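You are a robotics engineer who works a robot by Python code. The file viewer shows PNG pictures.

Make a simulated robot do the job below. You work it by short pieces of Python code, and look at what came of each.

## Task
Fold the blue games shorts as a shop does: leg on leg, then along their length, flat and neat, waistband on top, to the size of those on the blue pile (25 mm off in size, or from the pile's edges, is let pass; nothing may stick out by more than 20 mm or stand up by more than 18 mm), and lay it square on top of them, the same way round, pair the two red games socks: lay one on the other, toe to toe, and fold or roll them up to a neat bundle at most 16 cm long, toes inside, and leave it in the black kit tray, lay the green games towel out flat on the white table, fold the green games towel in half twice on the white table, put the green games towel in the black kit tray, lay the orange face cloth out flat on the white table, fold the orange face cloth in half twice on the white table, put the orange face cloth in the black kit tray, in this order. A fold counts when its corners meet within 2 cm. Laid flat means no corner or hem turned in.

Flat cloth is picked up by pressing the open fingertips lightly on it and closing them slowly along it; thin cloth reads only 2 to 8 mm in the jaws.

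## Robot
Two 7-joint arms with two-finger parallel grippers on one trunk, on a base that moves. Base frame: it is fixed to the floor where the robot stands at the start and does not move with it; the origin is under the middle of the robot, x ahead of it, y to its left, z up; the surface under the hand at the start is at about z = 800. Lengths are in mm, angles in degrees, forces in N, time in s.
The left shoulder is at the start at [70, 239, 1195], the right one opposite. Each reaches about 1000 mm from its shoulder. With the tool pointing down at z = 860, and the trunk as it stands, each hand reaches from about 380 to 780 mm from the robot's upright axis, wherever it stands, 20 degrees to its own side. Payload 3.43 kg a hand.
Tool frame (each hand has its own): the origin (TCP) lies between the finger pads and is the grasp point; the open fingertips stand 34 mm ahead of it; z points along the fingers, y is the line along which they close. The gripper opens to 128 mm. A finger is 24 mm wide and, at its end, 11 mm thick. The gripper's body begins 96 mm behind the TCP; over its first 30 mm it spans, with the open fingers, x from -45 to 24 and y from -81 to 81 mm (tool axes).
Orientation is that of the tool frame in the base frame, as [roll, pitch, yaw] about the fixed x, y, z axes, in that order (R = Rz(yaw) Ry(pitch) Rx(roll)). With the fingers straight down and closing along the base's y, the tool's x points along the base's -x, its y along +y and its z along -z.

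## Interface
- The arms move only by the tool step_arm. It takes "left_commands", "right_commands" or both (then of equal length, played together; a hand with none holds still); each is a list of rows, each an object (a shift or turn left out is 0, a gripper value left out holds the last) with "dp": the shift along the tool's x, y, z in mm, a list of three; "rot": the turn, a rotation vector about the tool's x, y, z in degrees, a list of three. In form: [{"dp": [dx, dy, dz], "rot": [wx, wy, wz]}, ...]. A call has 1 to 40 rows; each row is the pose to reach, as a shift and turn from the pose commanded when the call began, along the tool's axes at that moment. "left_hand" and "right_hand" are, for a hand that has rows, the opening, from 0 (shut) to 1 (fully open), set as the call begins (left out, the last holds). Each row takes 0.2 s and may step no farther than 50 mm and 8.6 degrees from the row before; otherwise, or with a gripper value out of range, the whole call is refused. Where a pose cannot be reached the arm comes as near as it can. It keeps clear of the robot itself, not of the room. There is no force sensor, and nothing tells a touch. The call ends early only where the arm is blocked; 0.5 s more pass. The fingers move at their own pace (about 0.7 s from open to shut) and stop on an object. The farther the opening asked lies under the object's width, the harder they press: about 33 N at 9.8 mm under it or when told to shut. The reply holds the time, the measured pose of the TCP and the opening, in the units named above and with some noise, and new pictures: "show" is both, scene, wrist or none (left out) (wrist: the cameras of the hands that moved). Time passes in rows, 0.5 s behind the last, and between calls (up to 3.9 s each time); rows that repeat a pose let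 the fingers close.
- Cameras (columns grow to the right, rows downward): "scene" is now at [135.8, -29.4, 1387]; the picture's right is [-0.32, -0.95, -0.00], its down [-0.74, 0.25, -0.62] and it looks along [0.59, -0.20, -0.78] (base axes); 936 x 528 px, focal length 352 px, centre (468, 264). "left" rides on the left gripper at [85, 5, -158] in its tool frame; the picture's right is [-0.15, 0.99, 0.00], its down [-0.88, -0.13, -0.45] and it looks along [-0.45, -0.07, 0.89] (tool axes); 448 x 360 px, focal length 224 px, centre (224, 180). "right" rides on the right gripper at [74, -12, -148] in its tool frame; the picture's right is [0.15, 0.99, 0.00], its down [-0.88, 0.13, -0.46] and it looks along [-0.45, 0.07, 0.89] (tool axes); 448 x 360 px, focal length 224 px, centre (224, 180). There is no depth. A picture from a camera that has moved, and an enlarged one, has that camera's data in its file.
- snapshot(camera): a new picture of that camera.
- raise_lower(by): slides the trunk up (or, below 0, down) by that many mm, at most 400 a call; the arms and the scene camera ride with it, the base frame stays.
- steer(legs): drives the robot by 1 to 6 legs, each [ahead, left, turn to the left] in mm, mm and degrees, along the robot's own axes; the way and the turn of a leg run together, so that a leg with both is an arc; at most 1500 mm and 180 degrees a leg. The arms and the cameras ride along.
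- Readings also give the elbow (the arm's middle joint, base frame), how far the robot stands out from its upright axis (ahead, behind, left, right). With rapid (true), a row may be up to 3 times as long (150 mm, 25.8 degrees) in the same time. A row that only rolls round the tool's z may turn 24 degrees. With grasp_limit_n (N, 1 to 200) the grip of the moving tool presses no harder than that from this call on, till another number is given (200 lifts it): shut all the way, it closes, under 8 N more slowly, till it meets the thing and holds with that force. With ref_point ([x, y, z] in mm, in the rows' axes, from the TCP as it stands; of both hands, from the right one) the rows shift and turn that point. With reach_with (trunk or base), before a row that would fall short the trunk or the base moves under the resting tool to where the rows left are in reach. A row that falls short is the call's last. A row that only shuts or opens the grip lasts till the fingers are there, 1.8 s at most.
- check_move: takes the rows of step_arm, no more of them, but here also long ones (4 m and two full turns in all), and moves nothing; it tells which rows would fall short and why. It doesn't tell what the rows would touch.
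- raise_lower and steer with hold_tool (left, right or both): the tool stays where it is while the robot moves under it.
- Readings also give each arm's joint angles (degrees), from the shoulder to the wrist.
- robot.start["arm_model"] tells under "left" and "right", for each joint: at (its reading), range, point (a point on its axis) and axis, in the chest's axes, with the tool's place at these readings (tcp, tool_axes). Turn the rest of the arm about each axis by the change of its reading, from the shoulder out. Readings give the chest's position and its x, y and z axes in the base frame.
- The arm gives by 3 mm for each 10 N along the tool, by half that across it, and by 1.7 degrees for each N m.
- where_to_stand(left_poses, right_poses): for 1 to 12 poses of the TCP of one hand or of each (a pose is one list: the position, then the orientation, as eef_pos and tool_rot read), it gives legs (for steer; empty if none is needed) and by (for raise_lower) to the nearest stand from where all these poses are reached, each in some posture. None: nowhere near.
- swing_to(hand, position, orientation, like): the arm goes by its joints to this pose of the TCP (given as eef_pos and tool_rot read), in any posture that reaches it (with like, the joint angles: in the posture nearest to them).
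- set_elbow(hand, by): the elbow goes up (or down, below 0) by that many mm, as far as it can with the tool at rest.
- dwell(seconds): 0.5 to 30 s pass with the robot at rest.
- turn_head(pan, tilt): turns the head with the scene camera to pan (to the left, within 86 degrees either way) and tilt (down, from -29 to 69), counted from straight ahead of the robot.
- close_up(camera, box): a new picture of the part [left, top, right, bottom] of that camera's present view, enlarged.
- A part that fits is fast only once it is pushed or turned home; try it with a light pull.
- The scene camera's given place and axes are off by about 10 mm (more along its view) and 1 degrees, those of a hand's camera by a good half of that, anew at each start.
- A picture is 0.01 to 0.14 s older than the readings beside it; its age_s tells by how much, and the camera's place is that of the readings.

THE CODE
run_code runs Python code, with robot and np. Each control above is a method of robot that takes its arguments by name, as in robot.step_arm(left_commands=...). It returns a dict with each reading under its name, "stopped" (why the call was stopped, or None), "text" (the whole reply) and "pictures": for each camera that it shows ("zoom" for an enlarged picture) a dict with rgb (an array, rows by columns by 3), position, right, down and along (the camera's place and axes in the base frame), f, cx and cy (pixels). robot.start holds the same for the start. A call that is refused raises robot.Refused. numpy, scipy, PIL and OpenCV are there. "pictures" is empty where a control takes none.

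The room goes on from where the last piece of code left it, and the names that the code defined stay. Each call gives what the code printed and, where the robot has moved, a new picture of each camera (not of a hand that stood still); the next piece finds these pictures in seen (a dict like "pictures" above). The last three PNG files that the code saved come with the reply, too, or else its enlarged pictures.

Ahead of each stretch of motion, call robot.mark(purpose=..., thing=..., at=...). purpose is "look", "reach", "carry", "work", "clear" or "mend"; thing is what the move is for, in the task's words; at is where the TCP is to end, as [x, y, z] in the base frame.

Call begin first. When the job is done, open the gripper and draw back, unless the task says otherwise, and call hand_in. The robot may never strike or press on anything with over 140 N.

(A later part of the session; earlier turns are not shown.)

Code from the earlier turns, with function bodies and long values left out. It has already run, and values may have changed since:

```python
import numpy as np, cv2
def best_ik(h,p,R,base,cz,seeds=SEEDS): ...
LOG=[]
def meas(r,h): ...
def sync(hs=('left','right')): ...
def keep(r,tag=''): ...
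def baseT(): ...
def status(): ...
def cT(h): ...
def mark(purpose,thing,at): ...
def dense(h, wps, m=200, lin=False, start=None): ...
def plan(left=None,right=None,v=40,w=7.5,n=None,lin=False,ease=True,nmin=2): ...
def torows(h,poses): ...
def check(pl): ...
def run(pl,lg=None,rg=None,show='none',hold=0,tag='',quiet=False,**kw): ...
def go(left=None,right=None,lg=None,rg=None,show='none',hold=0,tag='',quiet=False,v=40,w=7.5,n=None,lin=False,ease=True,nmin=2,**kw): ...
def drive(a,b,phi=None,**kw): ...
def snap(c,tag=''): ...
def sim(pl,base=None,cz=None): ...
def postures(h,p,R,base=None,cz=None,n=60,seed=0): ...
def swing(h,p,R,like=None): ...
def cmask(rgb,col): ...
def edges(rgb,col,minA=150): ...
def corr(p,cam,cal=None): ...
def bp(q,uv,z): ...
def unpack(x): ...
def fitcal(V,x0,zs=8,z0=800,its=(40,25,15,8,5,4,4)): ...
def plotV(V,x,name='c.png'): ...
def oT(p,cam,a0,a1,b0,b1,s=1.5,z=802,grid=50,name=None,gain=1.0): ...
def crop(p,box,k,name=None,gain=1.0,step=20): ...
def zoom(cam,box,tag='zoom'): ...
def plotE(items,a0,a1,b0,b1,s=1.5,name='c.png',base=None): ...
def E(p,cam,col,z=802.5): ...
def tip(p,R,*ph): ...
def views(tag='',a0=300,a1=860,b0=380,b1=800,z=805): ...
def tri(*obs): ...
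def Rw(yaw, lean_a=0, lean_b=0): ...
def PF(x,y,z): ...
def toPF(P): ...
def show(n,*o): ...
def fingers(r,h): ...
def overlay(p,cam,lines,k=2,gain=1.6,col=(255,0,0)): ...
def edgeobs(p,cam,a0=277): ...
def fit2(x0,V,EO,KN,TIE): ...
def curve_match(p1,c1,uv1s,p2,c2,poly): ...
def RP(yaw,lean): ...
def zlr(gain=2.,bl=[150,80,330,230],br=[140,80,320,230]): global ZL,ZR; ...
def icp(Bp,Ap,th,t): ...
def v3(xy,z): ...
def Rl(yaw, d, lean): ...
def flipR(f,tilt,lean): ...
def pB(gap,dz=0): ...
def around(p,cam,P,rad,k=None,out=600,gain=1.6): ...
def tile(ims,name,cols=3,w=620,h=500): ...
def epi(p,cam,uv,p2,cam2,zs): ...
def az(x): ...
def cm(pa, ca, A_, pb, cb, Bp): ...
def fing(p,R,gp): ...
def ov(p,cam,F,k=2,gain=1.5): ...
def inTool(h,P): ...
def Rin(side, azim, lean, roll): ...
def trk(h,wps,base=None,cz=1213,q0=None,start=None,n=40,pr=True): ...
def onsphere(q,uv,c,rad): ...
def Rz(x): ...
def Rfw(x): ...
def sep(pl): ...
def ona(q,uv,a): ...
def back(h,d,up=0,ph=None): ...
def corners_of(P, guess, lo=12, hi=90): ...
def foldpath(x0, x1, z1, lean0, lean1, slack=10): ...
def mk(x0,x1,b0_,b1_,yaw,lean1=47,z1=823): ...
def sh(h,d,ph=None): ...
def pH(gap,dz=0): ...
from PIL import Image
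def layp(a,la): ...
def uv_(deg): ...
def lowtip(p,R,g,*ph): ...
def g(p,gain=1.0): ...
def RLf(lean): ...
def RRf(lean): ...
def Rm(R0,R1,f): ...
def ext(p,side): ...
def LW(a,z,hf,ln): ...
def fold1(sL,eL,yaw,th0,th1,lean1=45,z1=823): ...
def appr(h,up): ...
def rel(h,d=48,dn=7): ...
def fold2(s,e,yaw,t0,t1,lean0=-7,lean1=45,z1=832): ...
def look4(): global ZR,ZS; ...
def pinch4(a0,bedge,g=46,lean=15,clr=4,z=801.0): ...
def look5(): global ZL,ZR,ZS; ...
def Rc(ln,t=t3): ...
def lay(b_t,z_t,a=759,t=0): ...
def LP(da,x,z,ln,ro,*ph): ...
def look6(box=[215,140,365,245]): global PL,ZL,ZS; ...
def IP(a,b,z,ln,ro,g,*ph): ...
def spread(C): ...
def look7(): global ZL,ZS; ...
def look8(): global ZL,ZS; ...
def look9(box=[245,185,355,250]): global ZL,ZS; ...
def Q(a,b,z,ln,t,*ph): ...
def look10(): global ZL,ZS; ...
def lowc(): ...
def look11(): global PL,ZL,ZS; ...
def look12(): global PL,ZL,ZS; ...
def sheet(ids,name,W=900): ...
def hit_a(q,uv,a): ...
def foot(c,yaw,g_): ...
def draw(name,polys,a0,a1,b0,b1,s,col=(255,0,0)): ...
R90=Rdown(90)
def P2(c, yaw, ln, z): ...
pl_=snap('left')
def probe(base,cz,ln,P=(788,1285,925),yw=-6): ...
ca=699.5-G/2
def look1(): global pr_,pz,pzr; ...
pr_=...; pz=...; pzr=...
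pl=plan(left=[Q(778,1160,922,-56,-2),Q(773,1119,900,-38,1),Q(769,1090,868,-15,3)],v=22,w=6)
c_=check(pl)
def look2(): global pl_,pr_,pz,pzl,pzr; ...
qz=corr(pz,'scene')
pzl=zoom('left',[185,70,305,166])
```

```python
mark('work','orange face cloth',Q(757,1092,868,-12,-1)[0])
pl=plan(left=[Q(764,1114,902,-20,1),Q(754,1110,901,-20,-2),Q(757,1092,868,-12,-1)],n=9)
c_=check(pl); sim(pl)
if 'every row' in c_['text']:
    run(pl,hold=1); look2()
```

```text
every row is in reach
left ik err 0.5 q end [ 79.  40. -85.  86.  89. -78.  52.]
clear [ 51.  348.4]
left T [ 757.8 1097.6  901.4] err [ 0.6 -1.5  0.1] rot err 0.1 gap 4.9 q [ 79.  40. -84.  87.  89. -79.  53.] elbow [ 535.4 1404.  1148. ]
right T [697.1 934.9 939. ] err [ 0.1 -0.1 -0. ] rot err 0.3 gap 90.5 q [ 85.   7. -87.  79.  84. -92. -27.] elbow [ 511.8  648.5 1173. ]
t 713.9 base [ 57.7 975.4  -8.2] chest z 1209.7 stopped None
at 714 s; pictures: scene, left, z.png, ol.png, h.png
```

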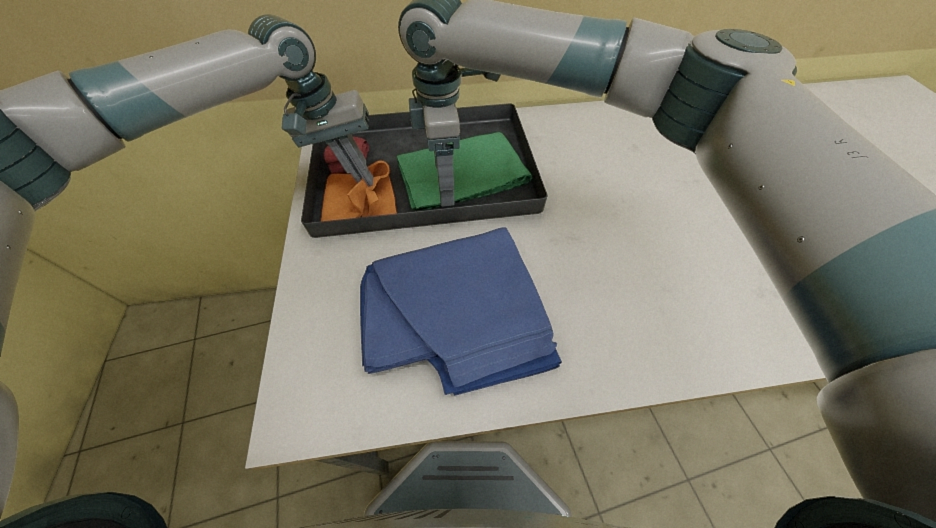

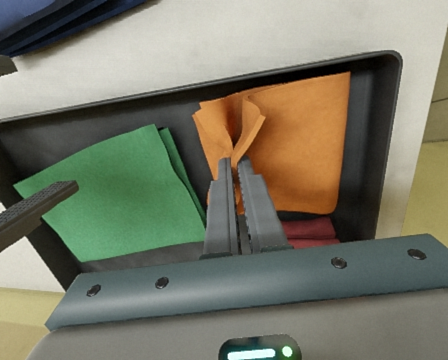

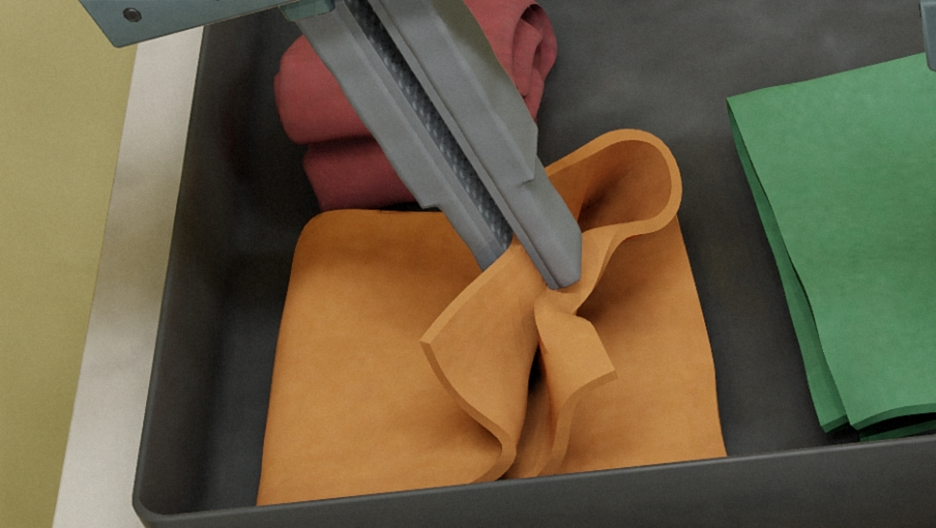

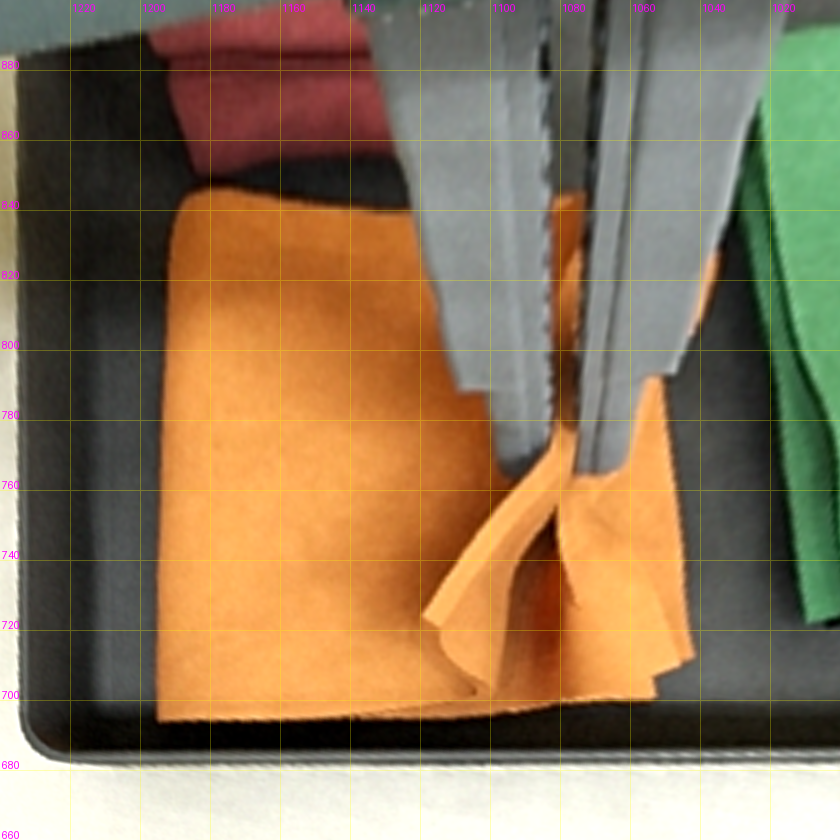

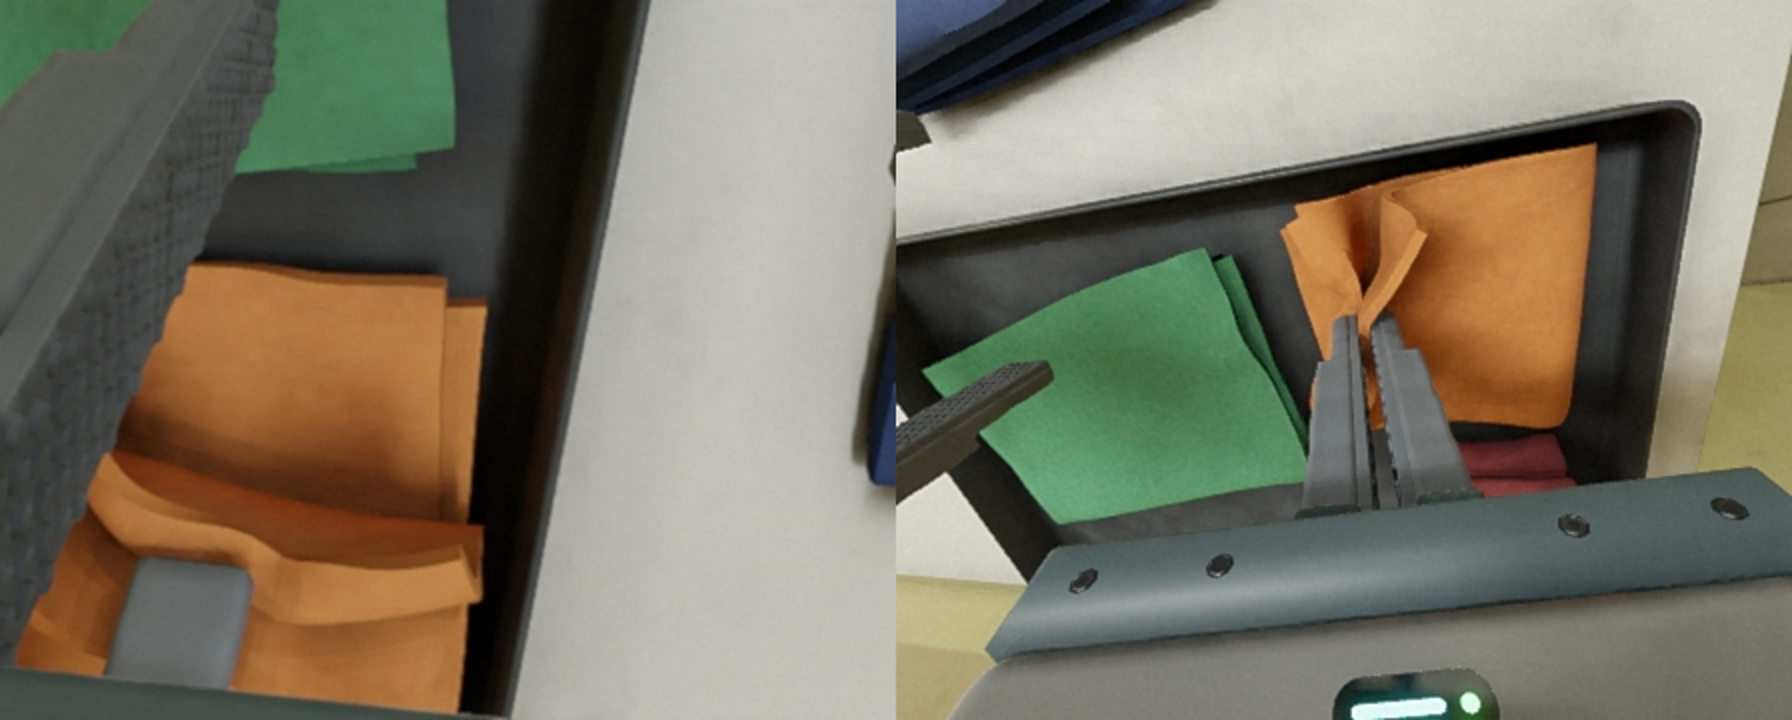

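```python
mark('work','orange face cloth',Q(764,1095,868,-10,1)[0])
pl=plan(left=[Q(760,1116,898,-18,1),Q(765,1116,895,-18,2),Q(764,1095,868,-10,1)],n=8)
c_=check(pl)
if 'every row' in c_['text']:
    run(pl,hold=1); look2()
```

```text
every row is in reach
left T [ 764.1 1100.2  901.4] err [ 0.2 -0.7 -0.1] rot err 0.2 gap 4.9 q [ 80.  39. -86.  86.  88. -80.  56.] elbow [ 539.1 1398.  1154. ]
right T [697.1 934.9 938.9] err [ 0.1 -0.1 -0.1] rot err 0.3 gap 90.5 q [ 85.   7. -87.  79.  84. -92. -27.] elbow [ 511.8  648.5 1173. ]
t 716.1 base [ 57.7 975.4  -8.2] chest z 1209.5 stopped None
at 716 s; pictures: scene, left, z.png, ol.png, h.png
```

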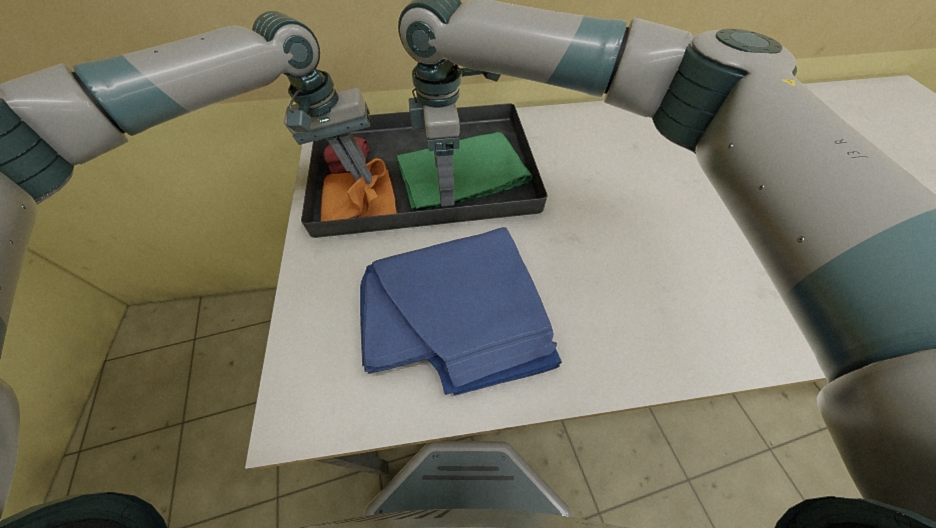

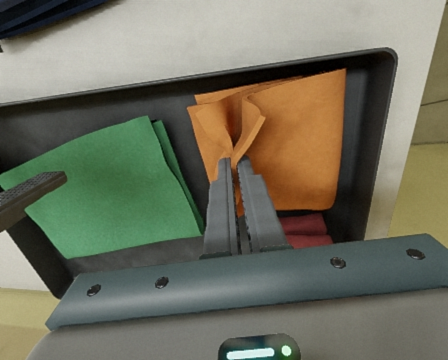

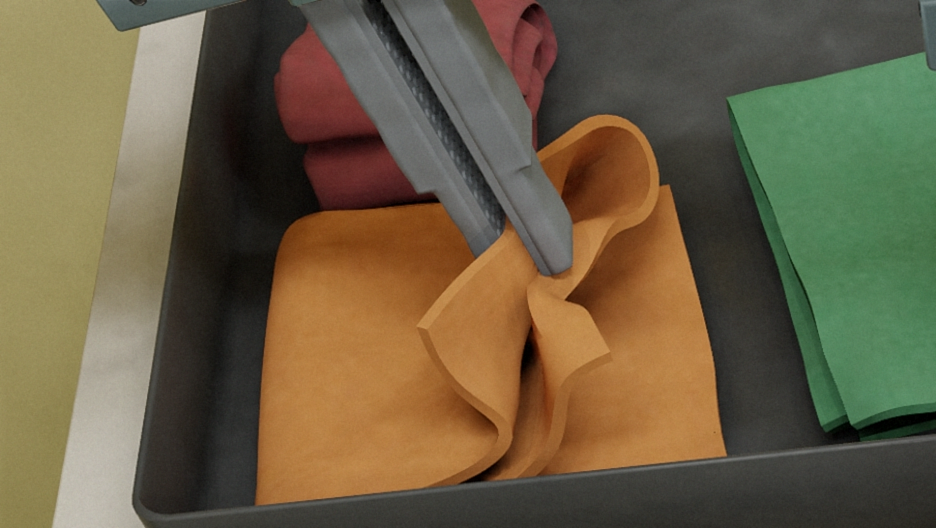

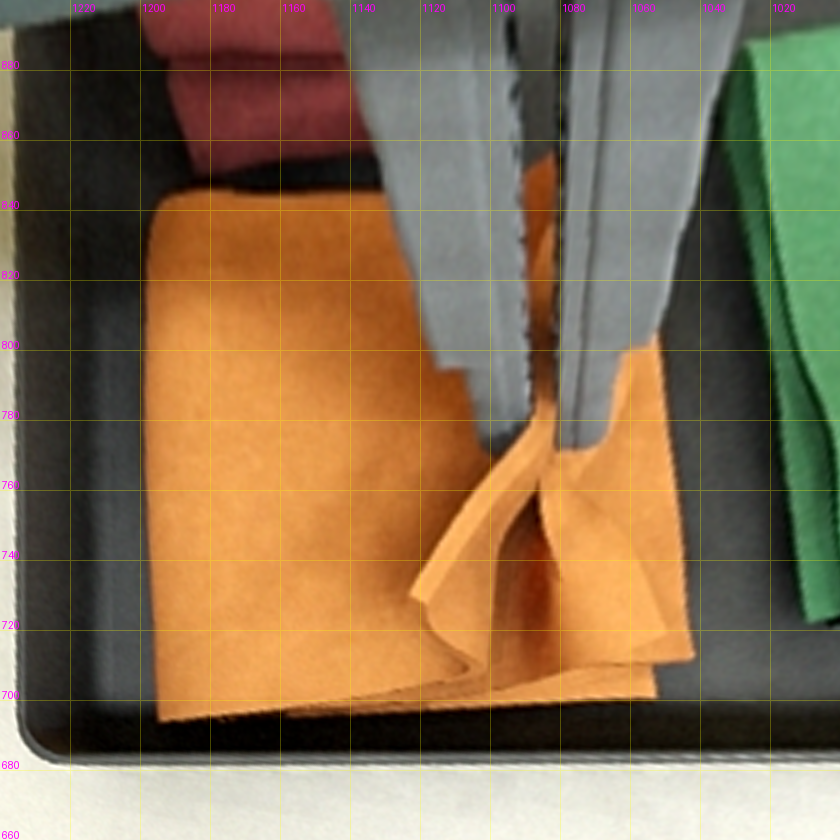

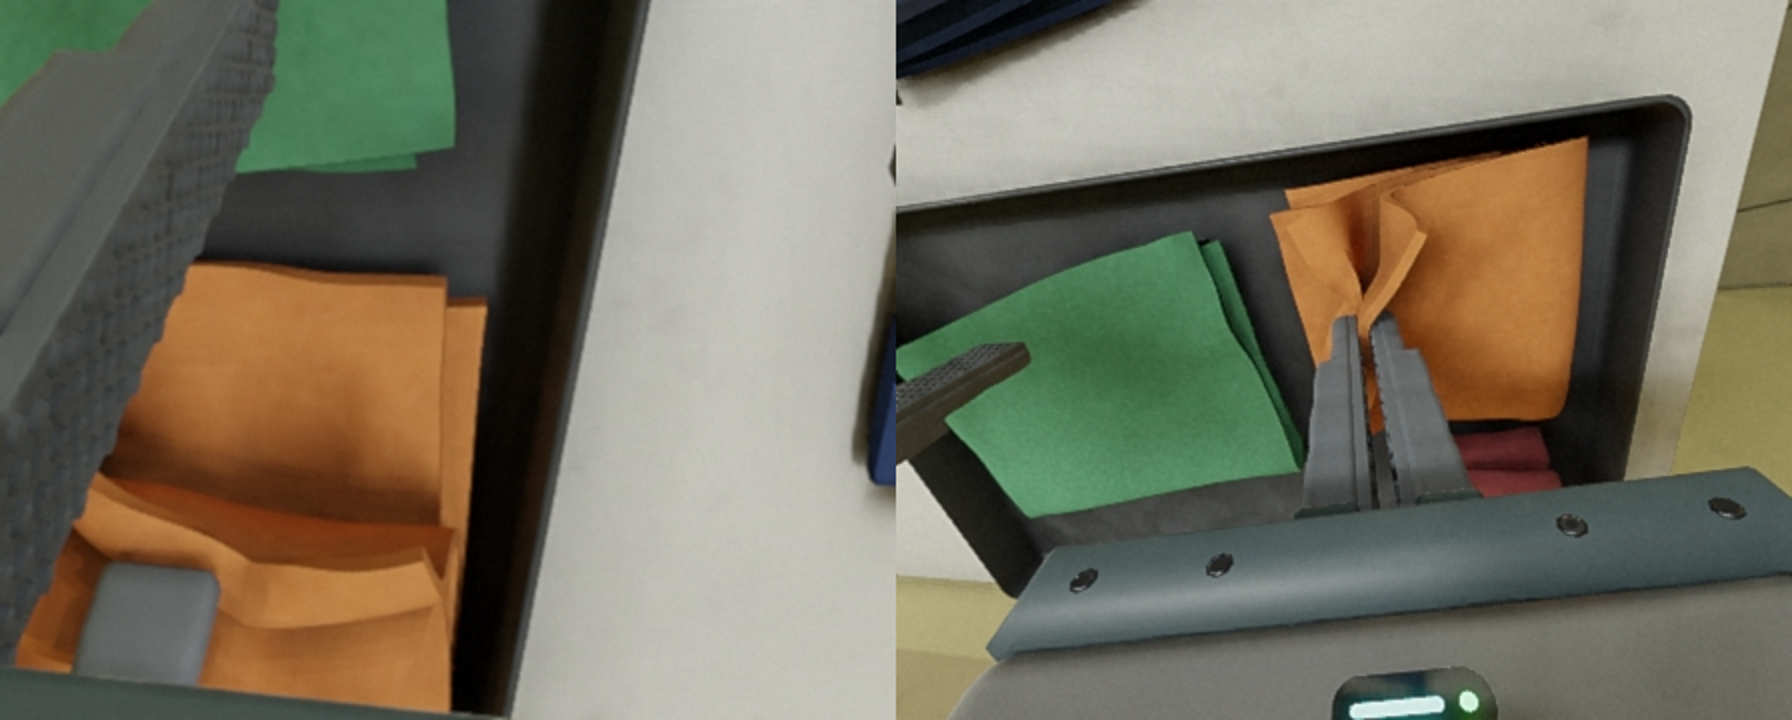

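```python
mark('work','orange face cloth',Q(764,1078,853,14,1)[0])
pl=plan(left=[Q(764,1078,853,14,1)],right=[tip([692,860,925],R90)],n=6)
c_=check(pl); sim(pl)
if 'every row' in c_['text']:
    run(pl); look2()
    pz_a=pz
```

```text
every row is in reach
left ik err 0.3 q end [ 84.  24. -96.  76.  80. -94.  63.]
right ik err 0.3 q end [ 86.  16. -86.  84.  86. -92. -31.]
clear [ 47.3 348.8]
left T [ 764.9 1068.8  886.7] err [ 0.7 -1.   0.7] rot err 0.2 gap 4.6 q [ 84.  24. -95.  78.  80. -95.  64.] elbow [ 577.6 1292.5 1168. ]
right T [692.  859.4 959. ] err [ 0.  -0.6 -0. ] rot err 0.4 gap 90.5 q [ 86.  16. -86.  86.  86. -92. -30.] elbow [ 494.2  582.6 1186. ]
t 718.1 base [ 57.7 975.5  -8.2] chest z 1209.4 stopped None
at 718 s; pictures: scene, right, left, z.png, ol.png, h.png
```

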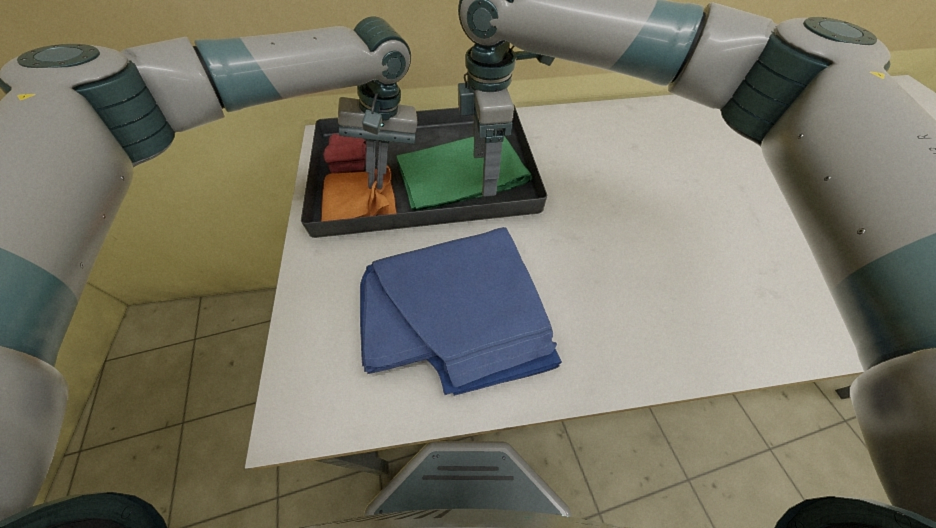

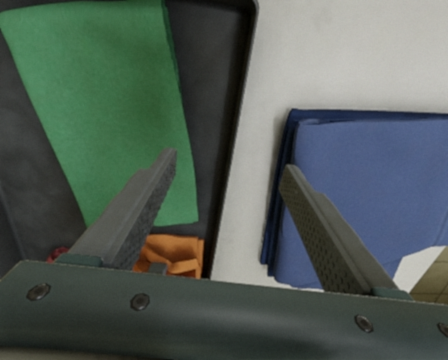

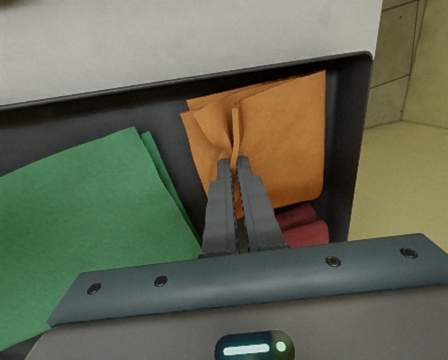

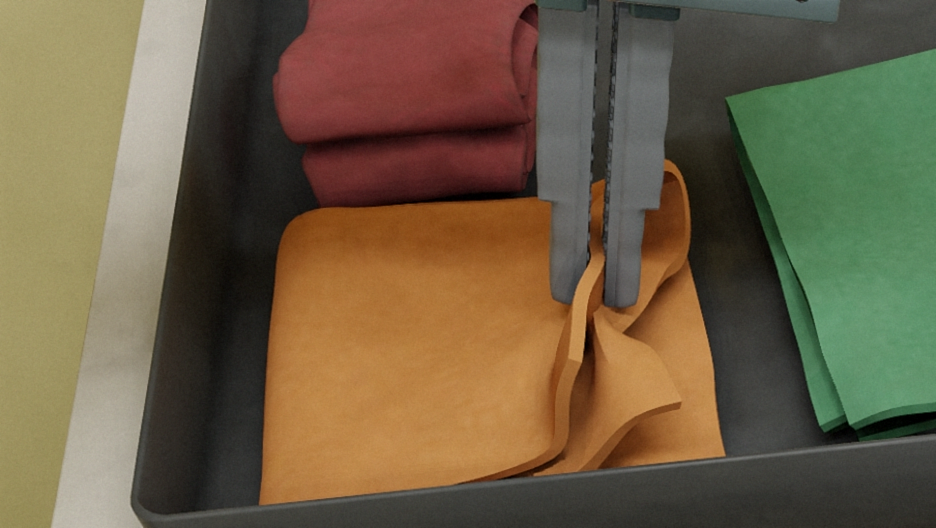

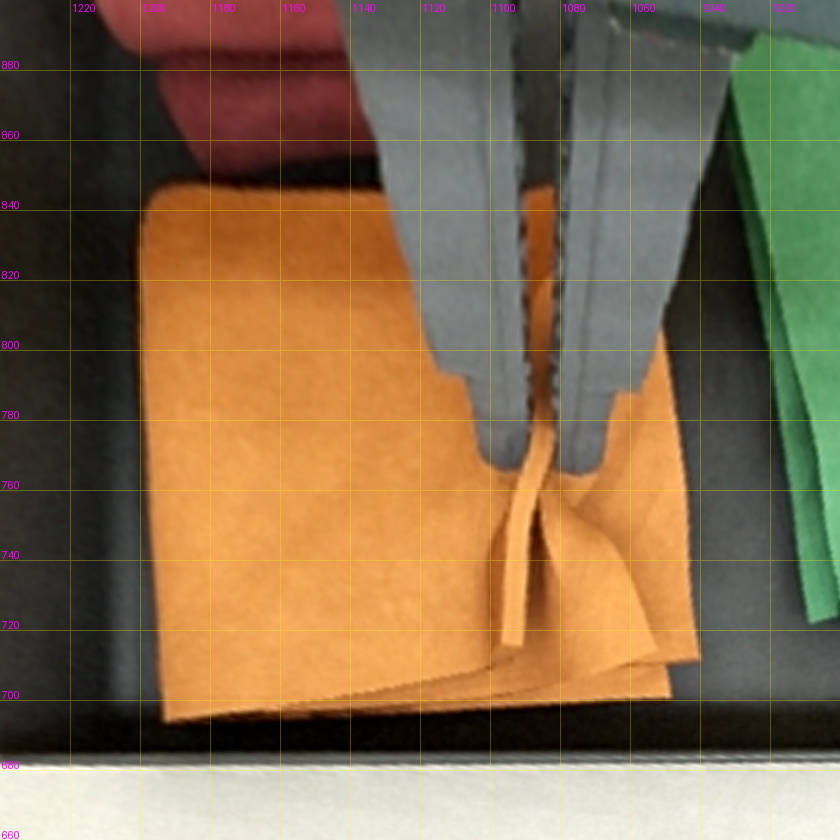

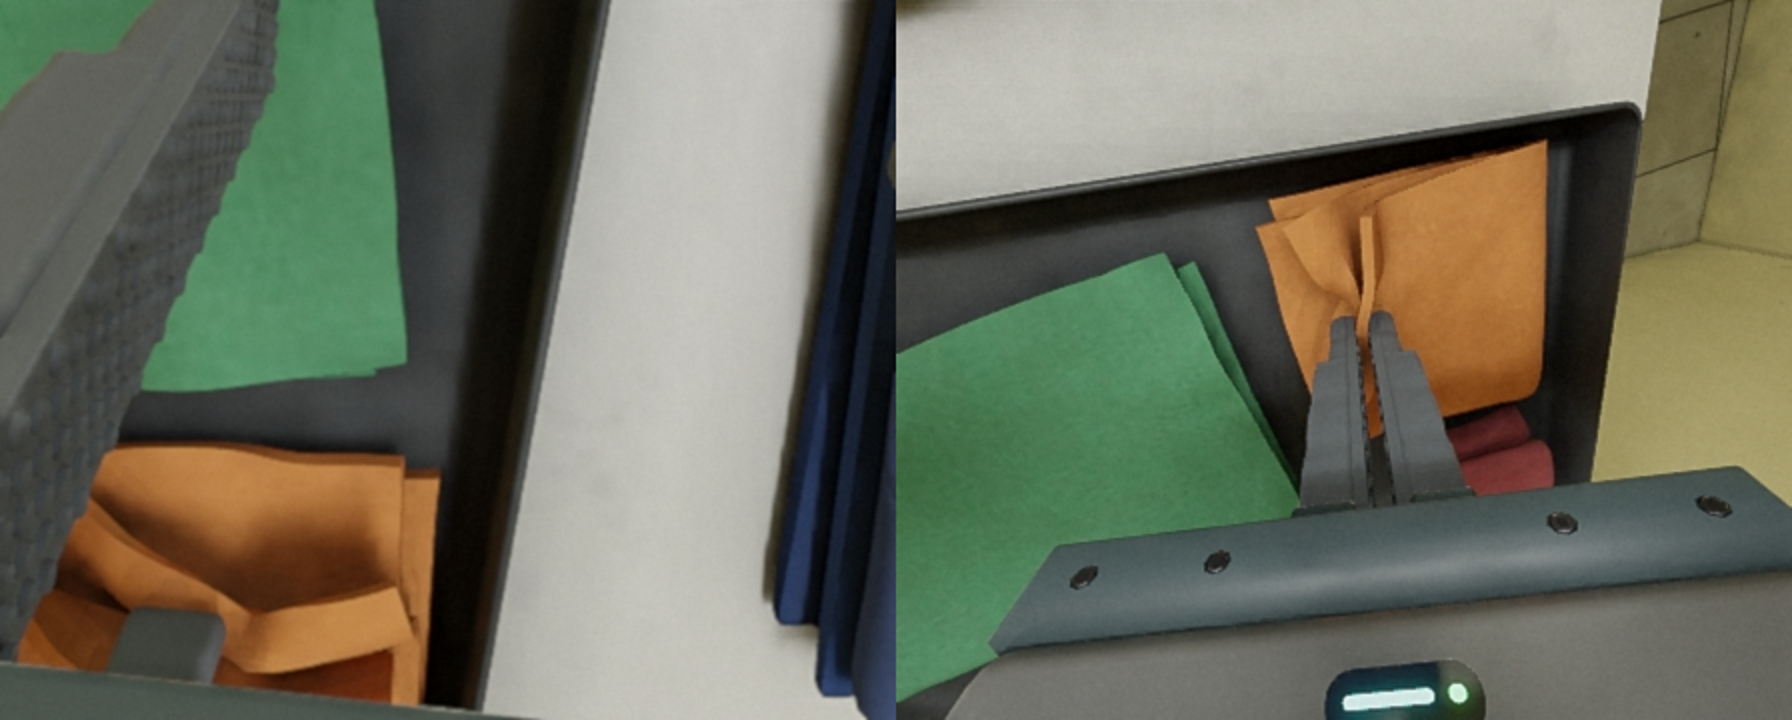

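```python
mark('clear','orange face cloth',Q(764,1085,935,3,1)[0])
pl={'left':[Q(764,1078,853,14,1),Q(764,1075,857,14,1),Q(764,1070,866,13,1),Q(764,1069,884,11,1),Q(764,1074,908,8,1),Q(764,1081,927,5,1),Q(764,1085,935,3,1)]}
c_=check(pl)
if 'every row' in c_['text']:
    run(pl,lg=75,hold=1); look2()
```

```text
every row is in reach
left T [ 764.5 1082.2  968.8] err [ 0.5 -1.  -0.2] rot err 0.1 gap 75.3 q [ 90.  32. -90.  84.  88. -93.  61.] elbow [ 564.2 1346.8 1206. ]
right T [692.1 859.5 958.5] err [ 0.1 -0.5 -0.5] rot err 0.3 gap 90.5 q [ 87.  16. -86.  86.  86. -93. -30.] elbow [ 494.2  582.6 1184. ]
t 720.8 base [ 57.7 975.4  -8.2] chest z 1205.9 stopped None
at 721 s; pictures: scene, left, z.png, ol.png, h.png
```

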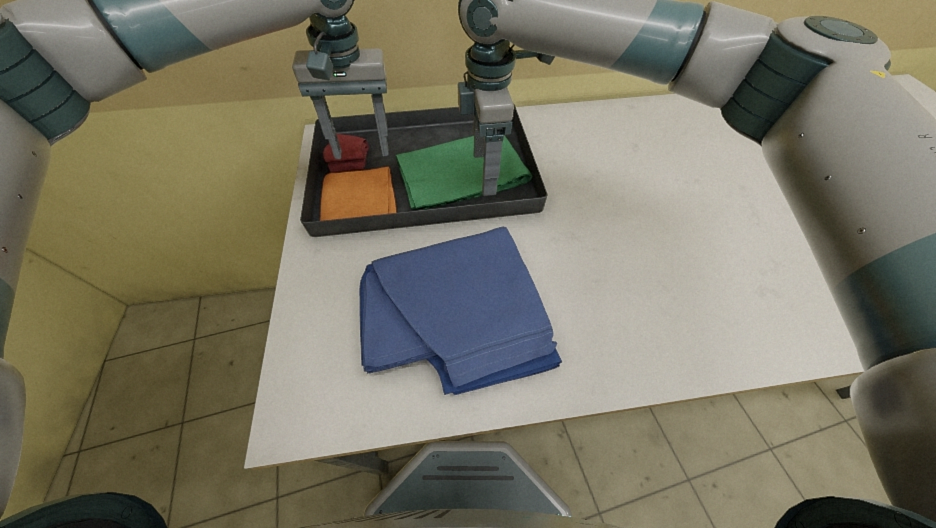

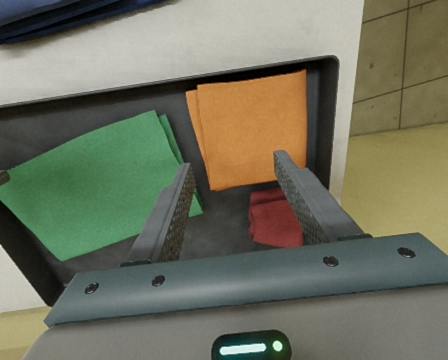

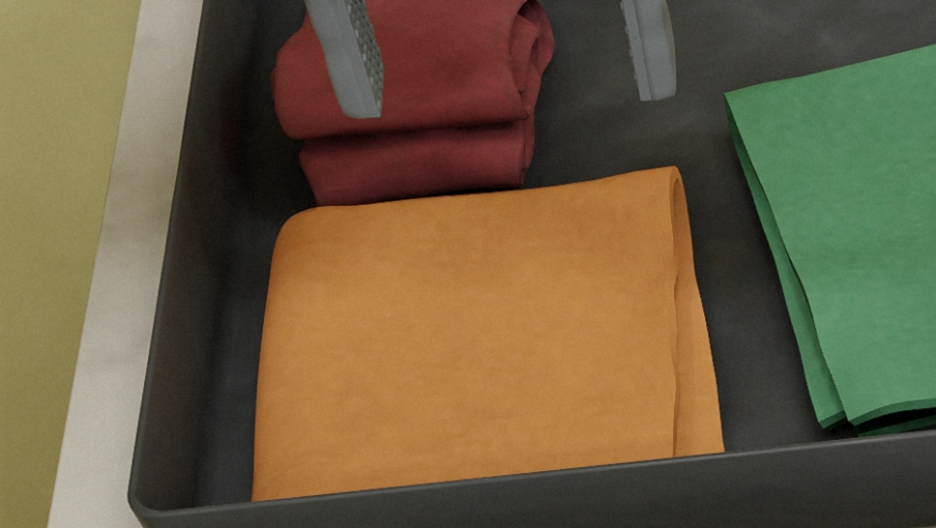

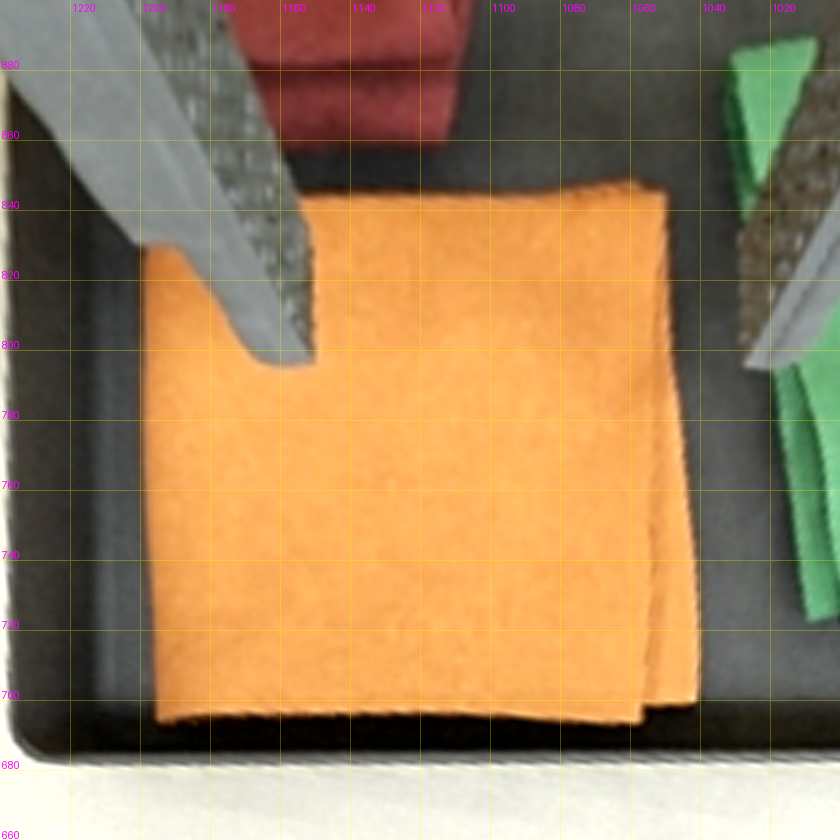

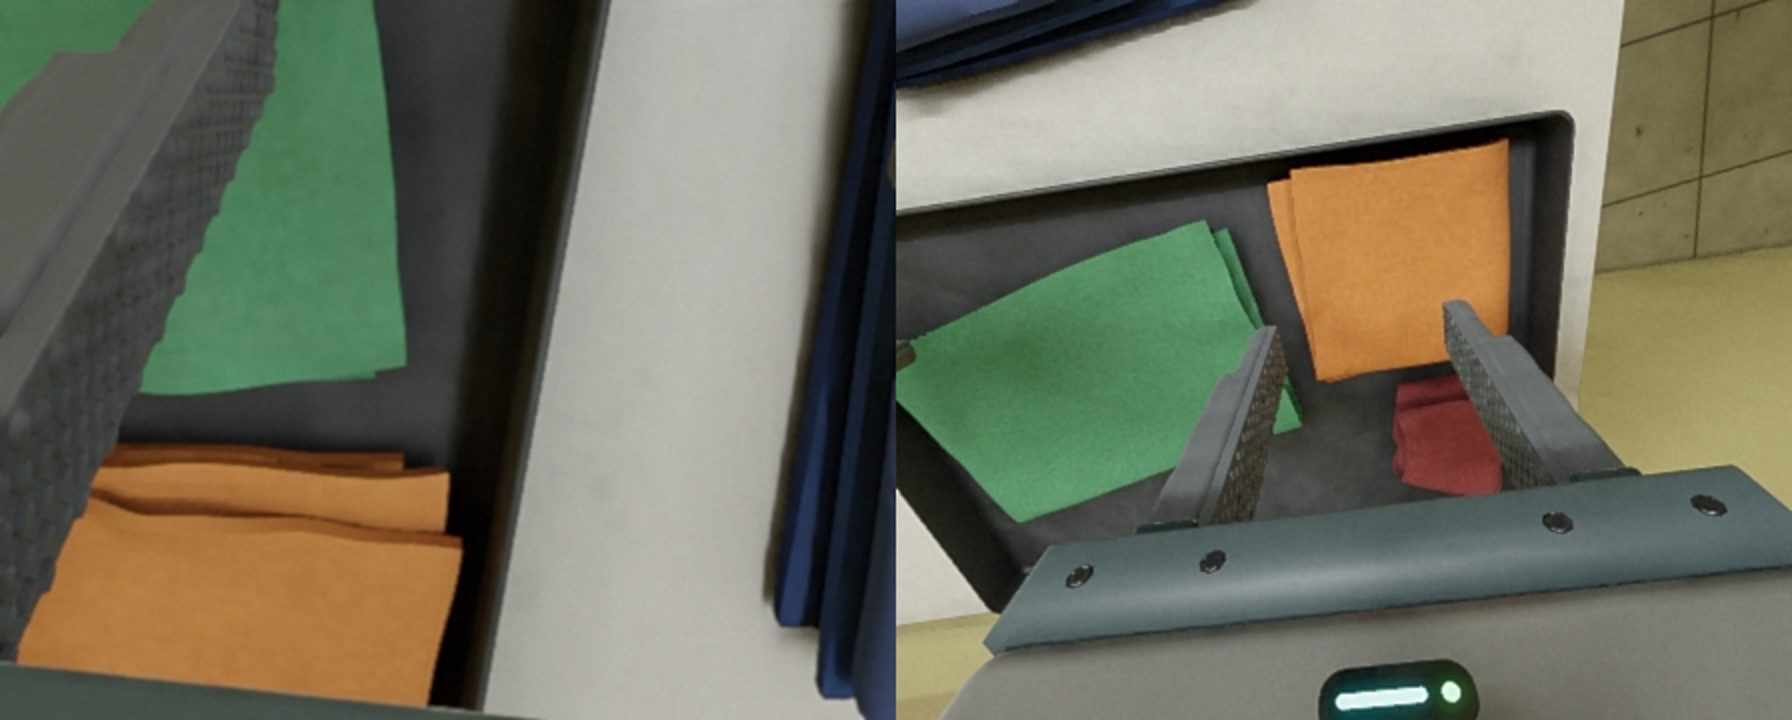

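```python
pzl=zoom('left',[172,70,222,110]); pzr=zoom('right',[175,222,225,262]); pzs=zoom('scene',[365,195,410,220])
crop(pzl,[0,0,448,360],2,'a.png',gain=1.2,step=40); crop(pzr,[0,0,448,360],2,'b.png',gain=1.7,step=40); Image.fromarray(pzs['rgb']).save('z.png')
print(corr(pzl,'left')['position'],corr(pzr,'right')['position'])
```

```text
[ 679.7 1075.6 1127.3] [ 707.2  782.1 1099.6]
at 721 s; pictures: a.png, b.png, z.png
```

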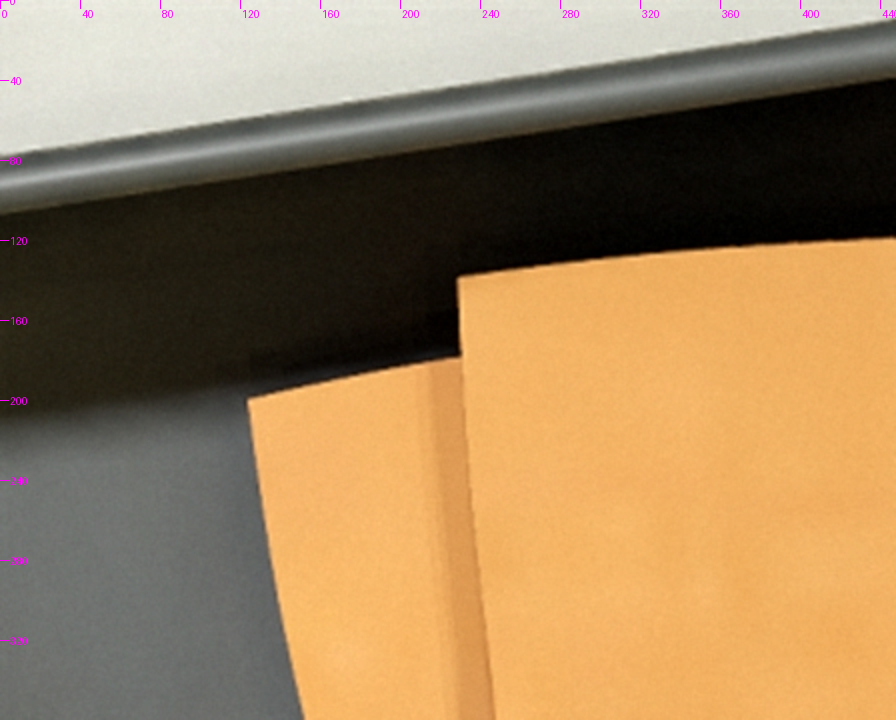

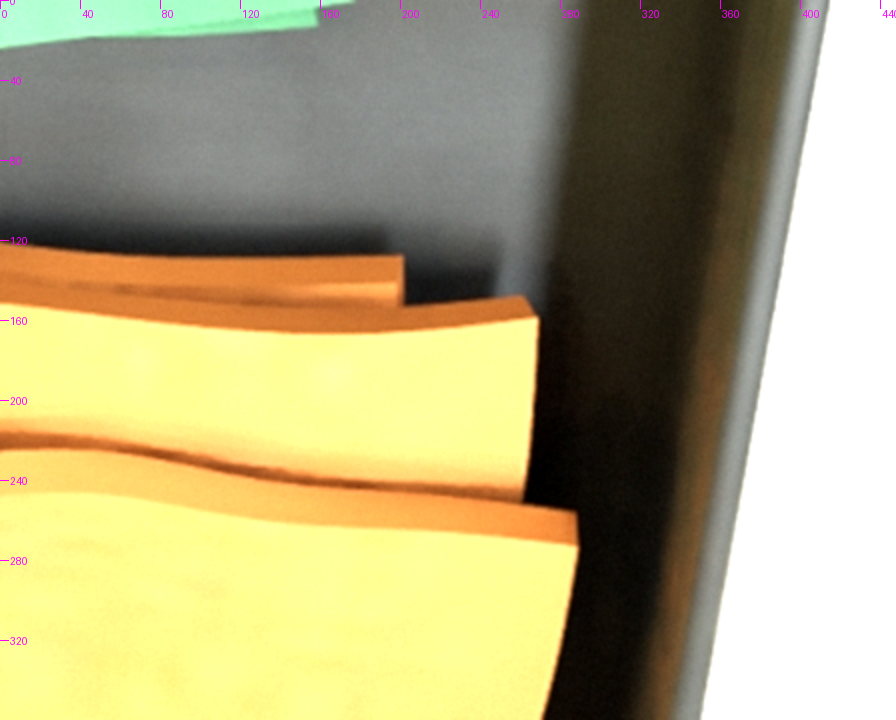

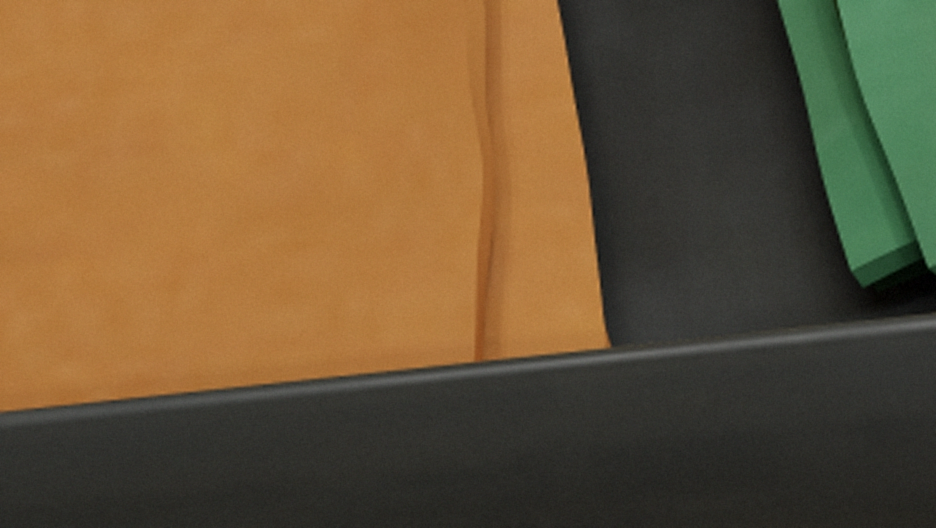

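```python
L3t,e3=tri((pzl,'left',(124,199.5)),(pzr,'right',(269,159)))
L4t,e4=tri((pzl,'left',(229,138.5)),(pzr,'right',(289,273)))
qr=corr(pzr,'right')
print('L3 top',L3t,e3,'L4 top',L4t,e4)
print('L3 bottom edge',[bp(qr,[263,148],z) for z in (L3t[2]-3,L3t[2]-4)])
print('L4 bottom edge',[bp(qr,[288,256],z) for z in (L4t[2]-4,L4t[2]-5)])
for z in (811,813,815): print('L2 mid',z,bp(qr,[202,134],z))
C=np.array([[702.5,1049],bp(qr,[202,134],813)[:2],L3t[:2],L4t[:2]]); print(C)
print(np.round(np.linalg.norm(C[:,None]-C[None],axis=2),1)); print('from mean',np.linalg.norm(C-C.mean(0),axis=1))
```

```text
L3 top [ 700.4 1041.3  816.8] 0.15379072552948447 L4 top [ 693.9 1058.2  827.3] 0.17727612699432466
L3 bottom edge [array([ 701.6, 1041.5,  813.8]), array([ 701.6, 1042.4,  812.8])]
L4 bottom edge [array([ 694.2, 1058.1,  823.3]), array([ 694.2, 1059.1,  822.3])]
L2 mid 811 [ 713.2 1042.4  811. ]
L2 mid 813 [ 713.1 1040.6  813. ]
L2 mid 815 [ 713.1 1038.8  815. ]
[[ 702.5 1049. ]
 [ 713.1 1040.6]
 [ 700.4 1041.3]
 [ 693.9 1058.2]]
[[ 0.  13.5  8.  12.6]
 [13.5  0.  12.7 26. ]
 [ 8.  12.7  0.  18.1]
 [12.6 26.  18.1  0. ]]
from mean [ 1.7 12.5  6.4 13.9]
at 721 s; pictures: none, as the robot has not moved
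```

```python
pzs=zoom('scene',[350,162,420,202]); pzl2=zoom('left',[165,105,275,193]); pzr2=zoom('right',[130,215,210,279])
crop(pzs,[300,0,800,528],2,'z.png',gain=1.25,step=40); crop(pzl2,[0,0,448,360],3,'a.png',gain=1.1,step=40); crop(pzr2,[0,0,448,360],2,'b.png',gain=1.6,step=40)
print(corr(pzs,'scene')['position'])
```

```text
[ 200.4  958.8 1378.4]
at 721 s; pictures: z.png, a.png, b.png
```

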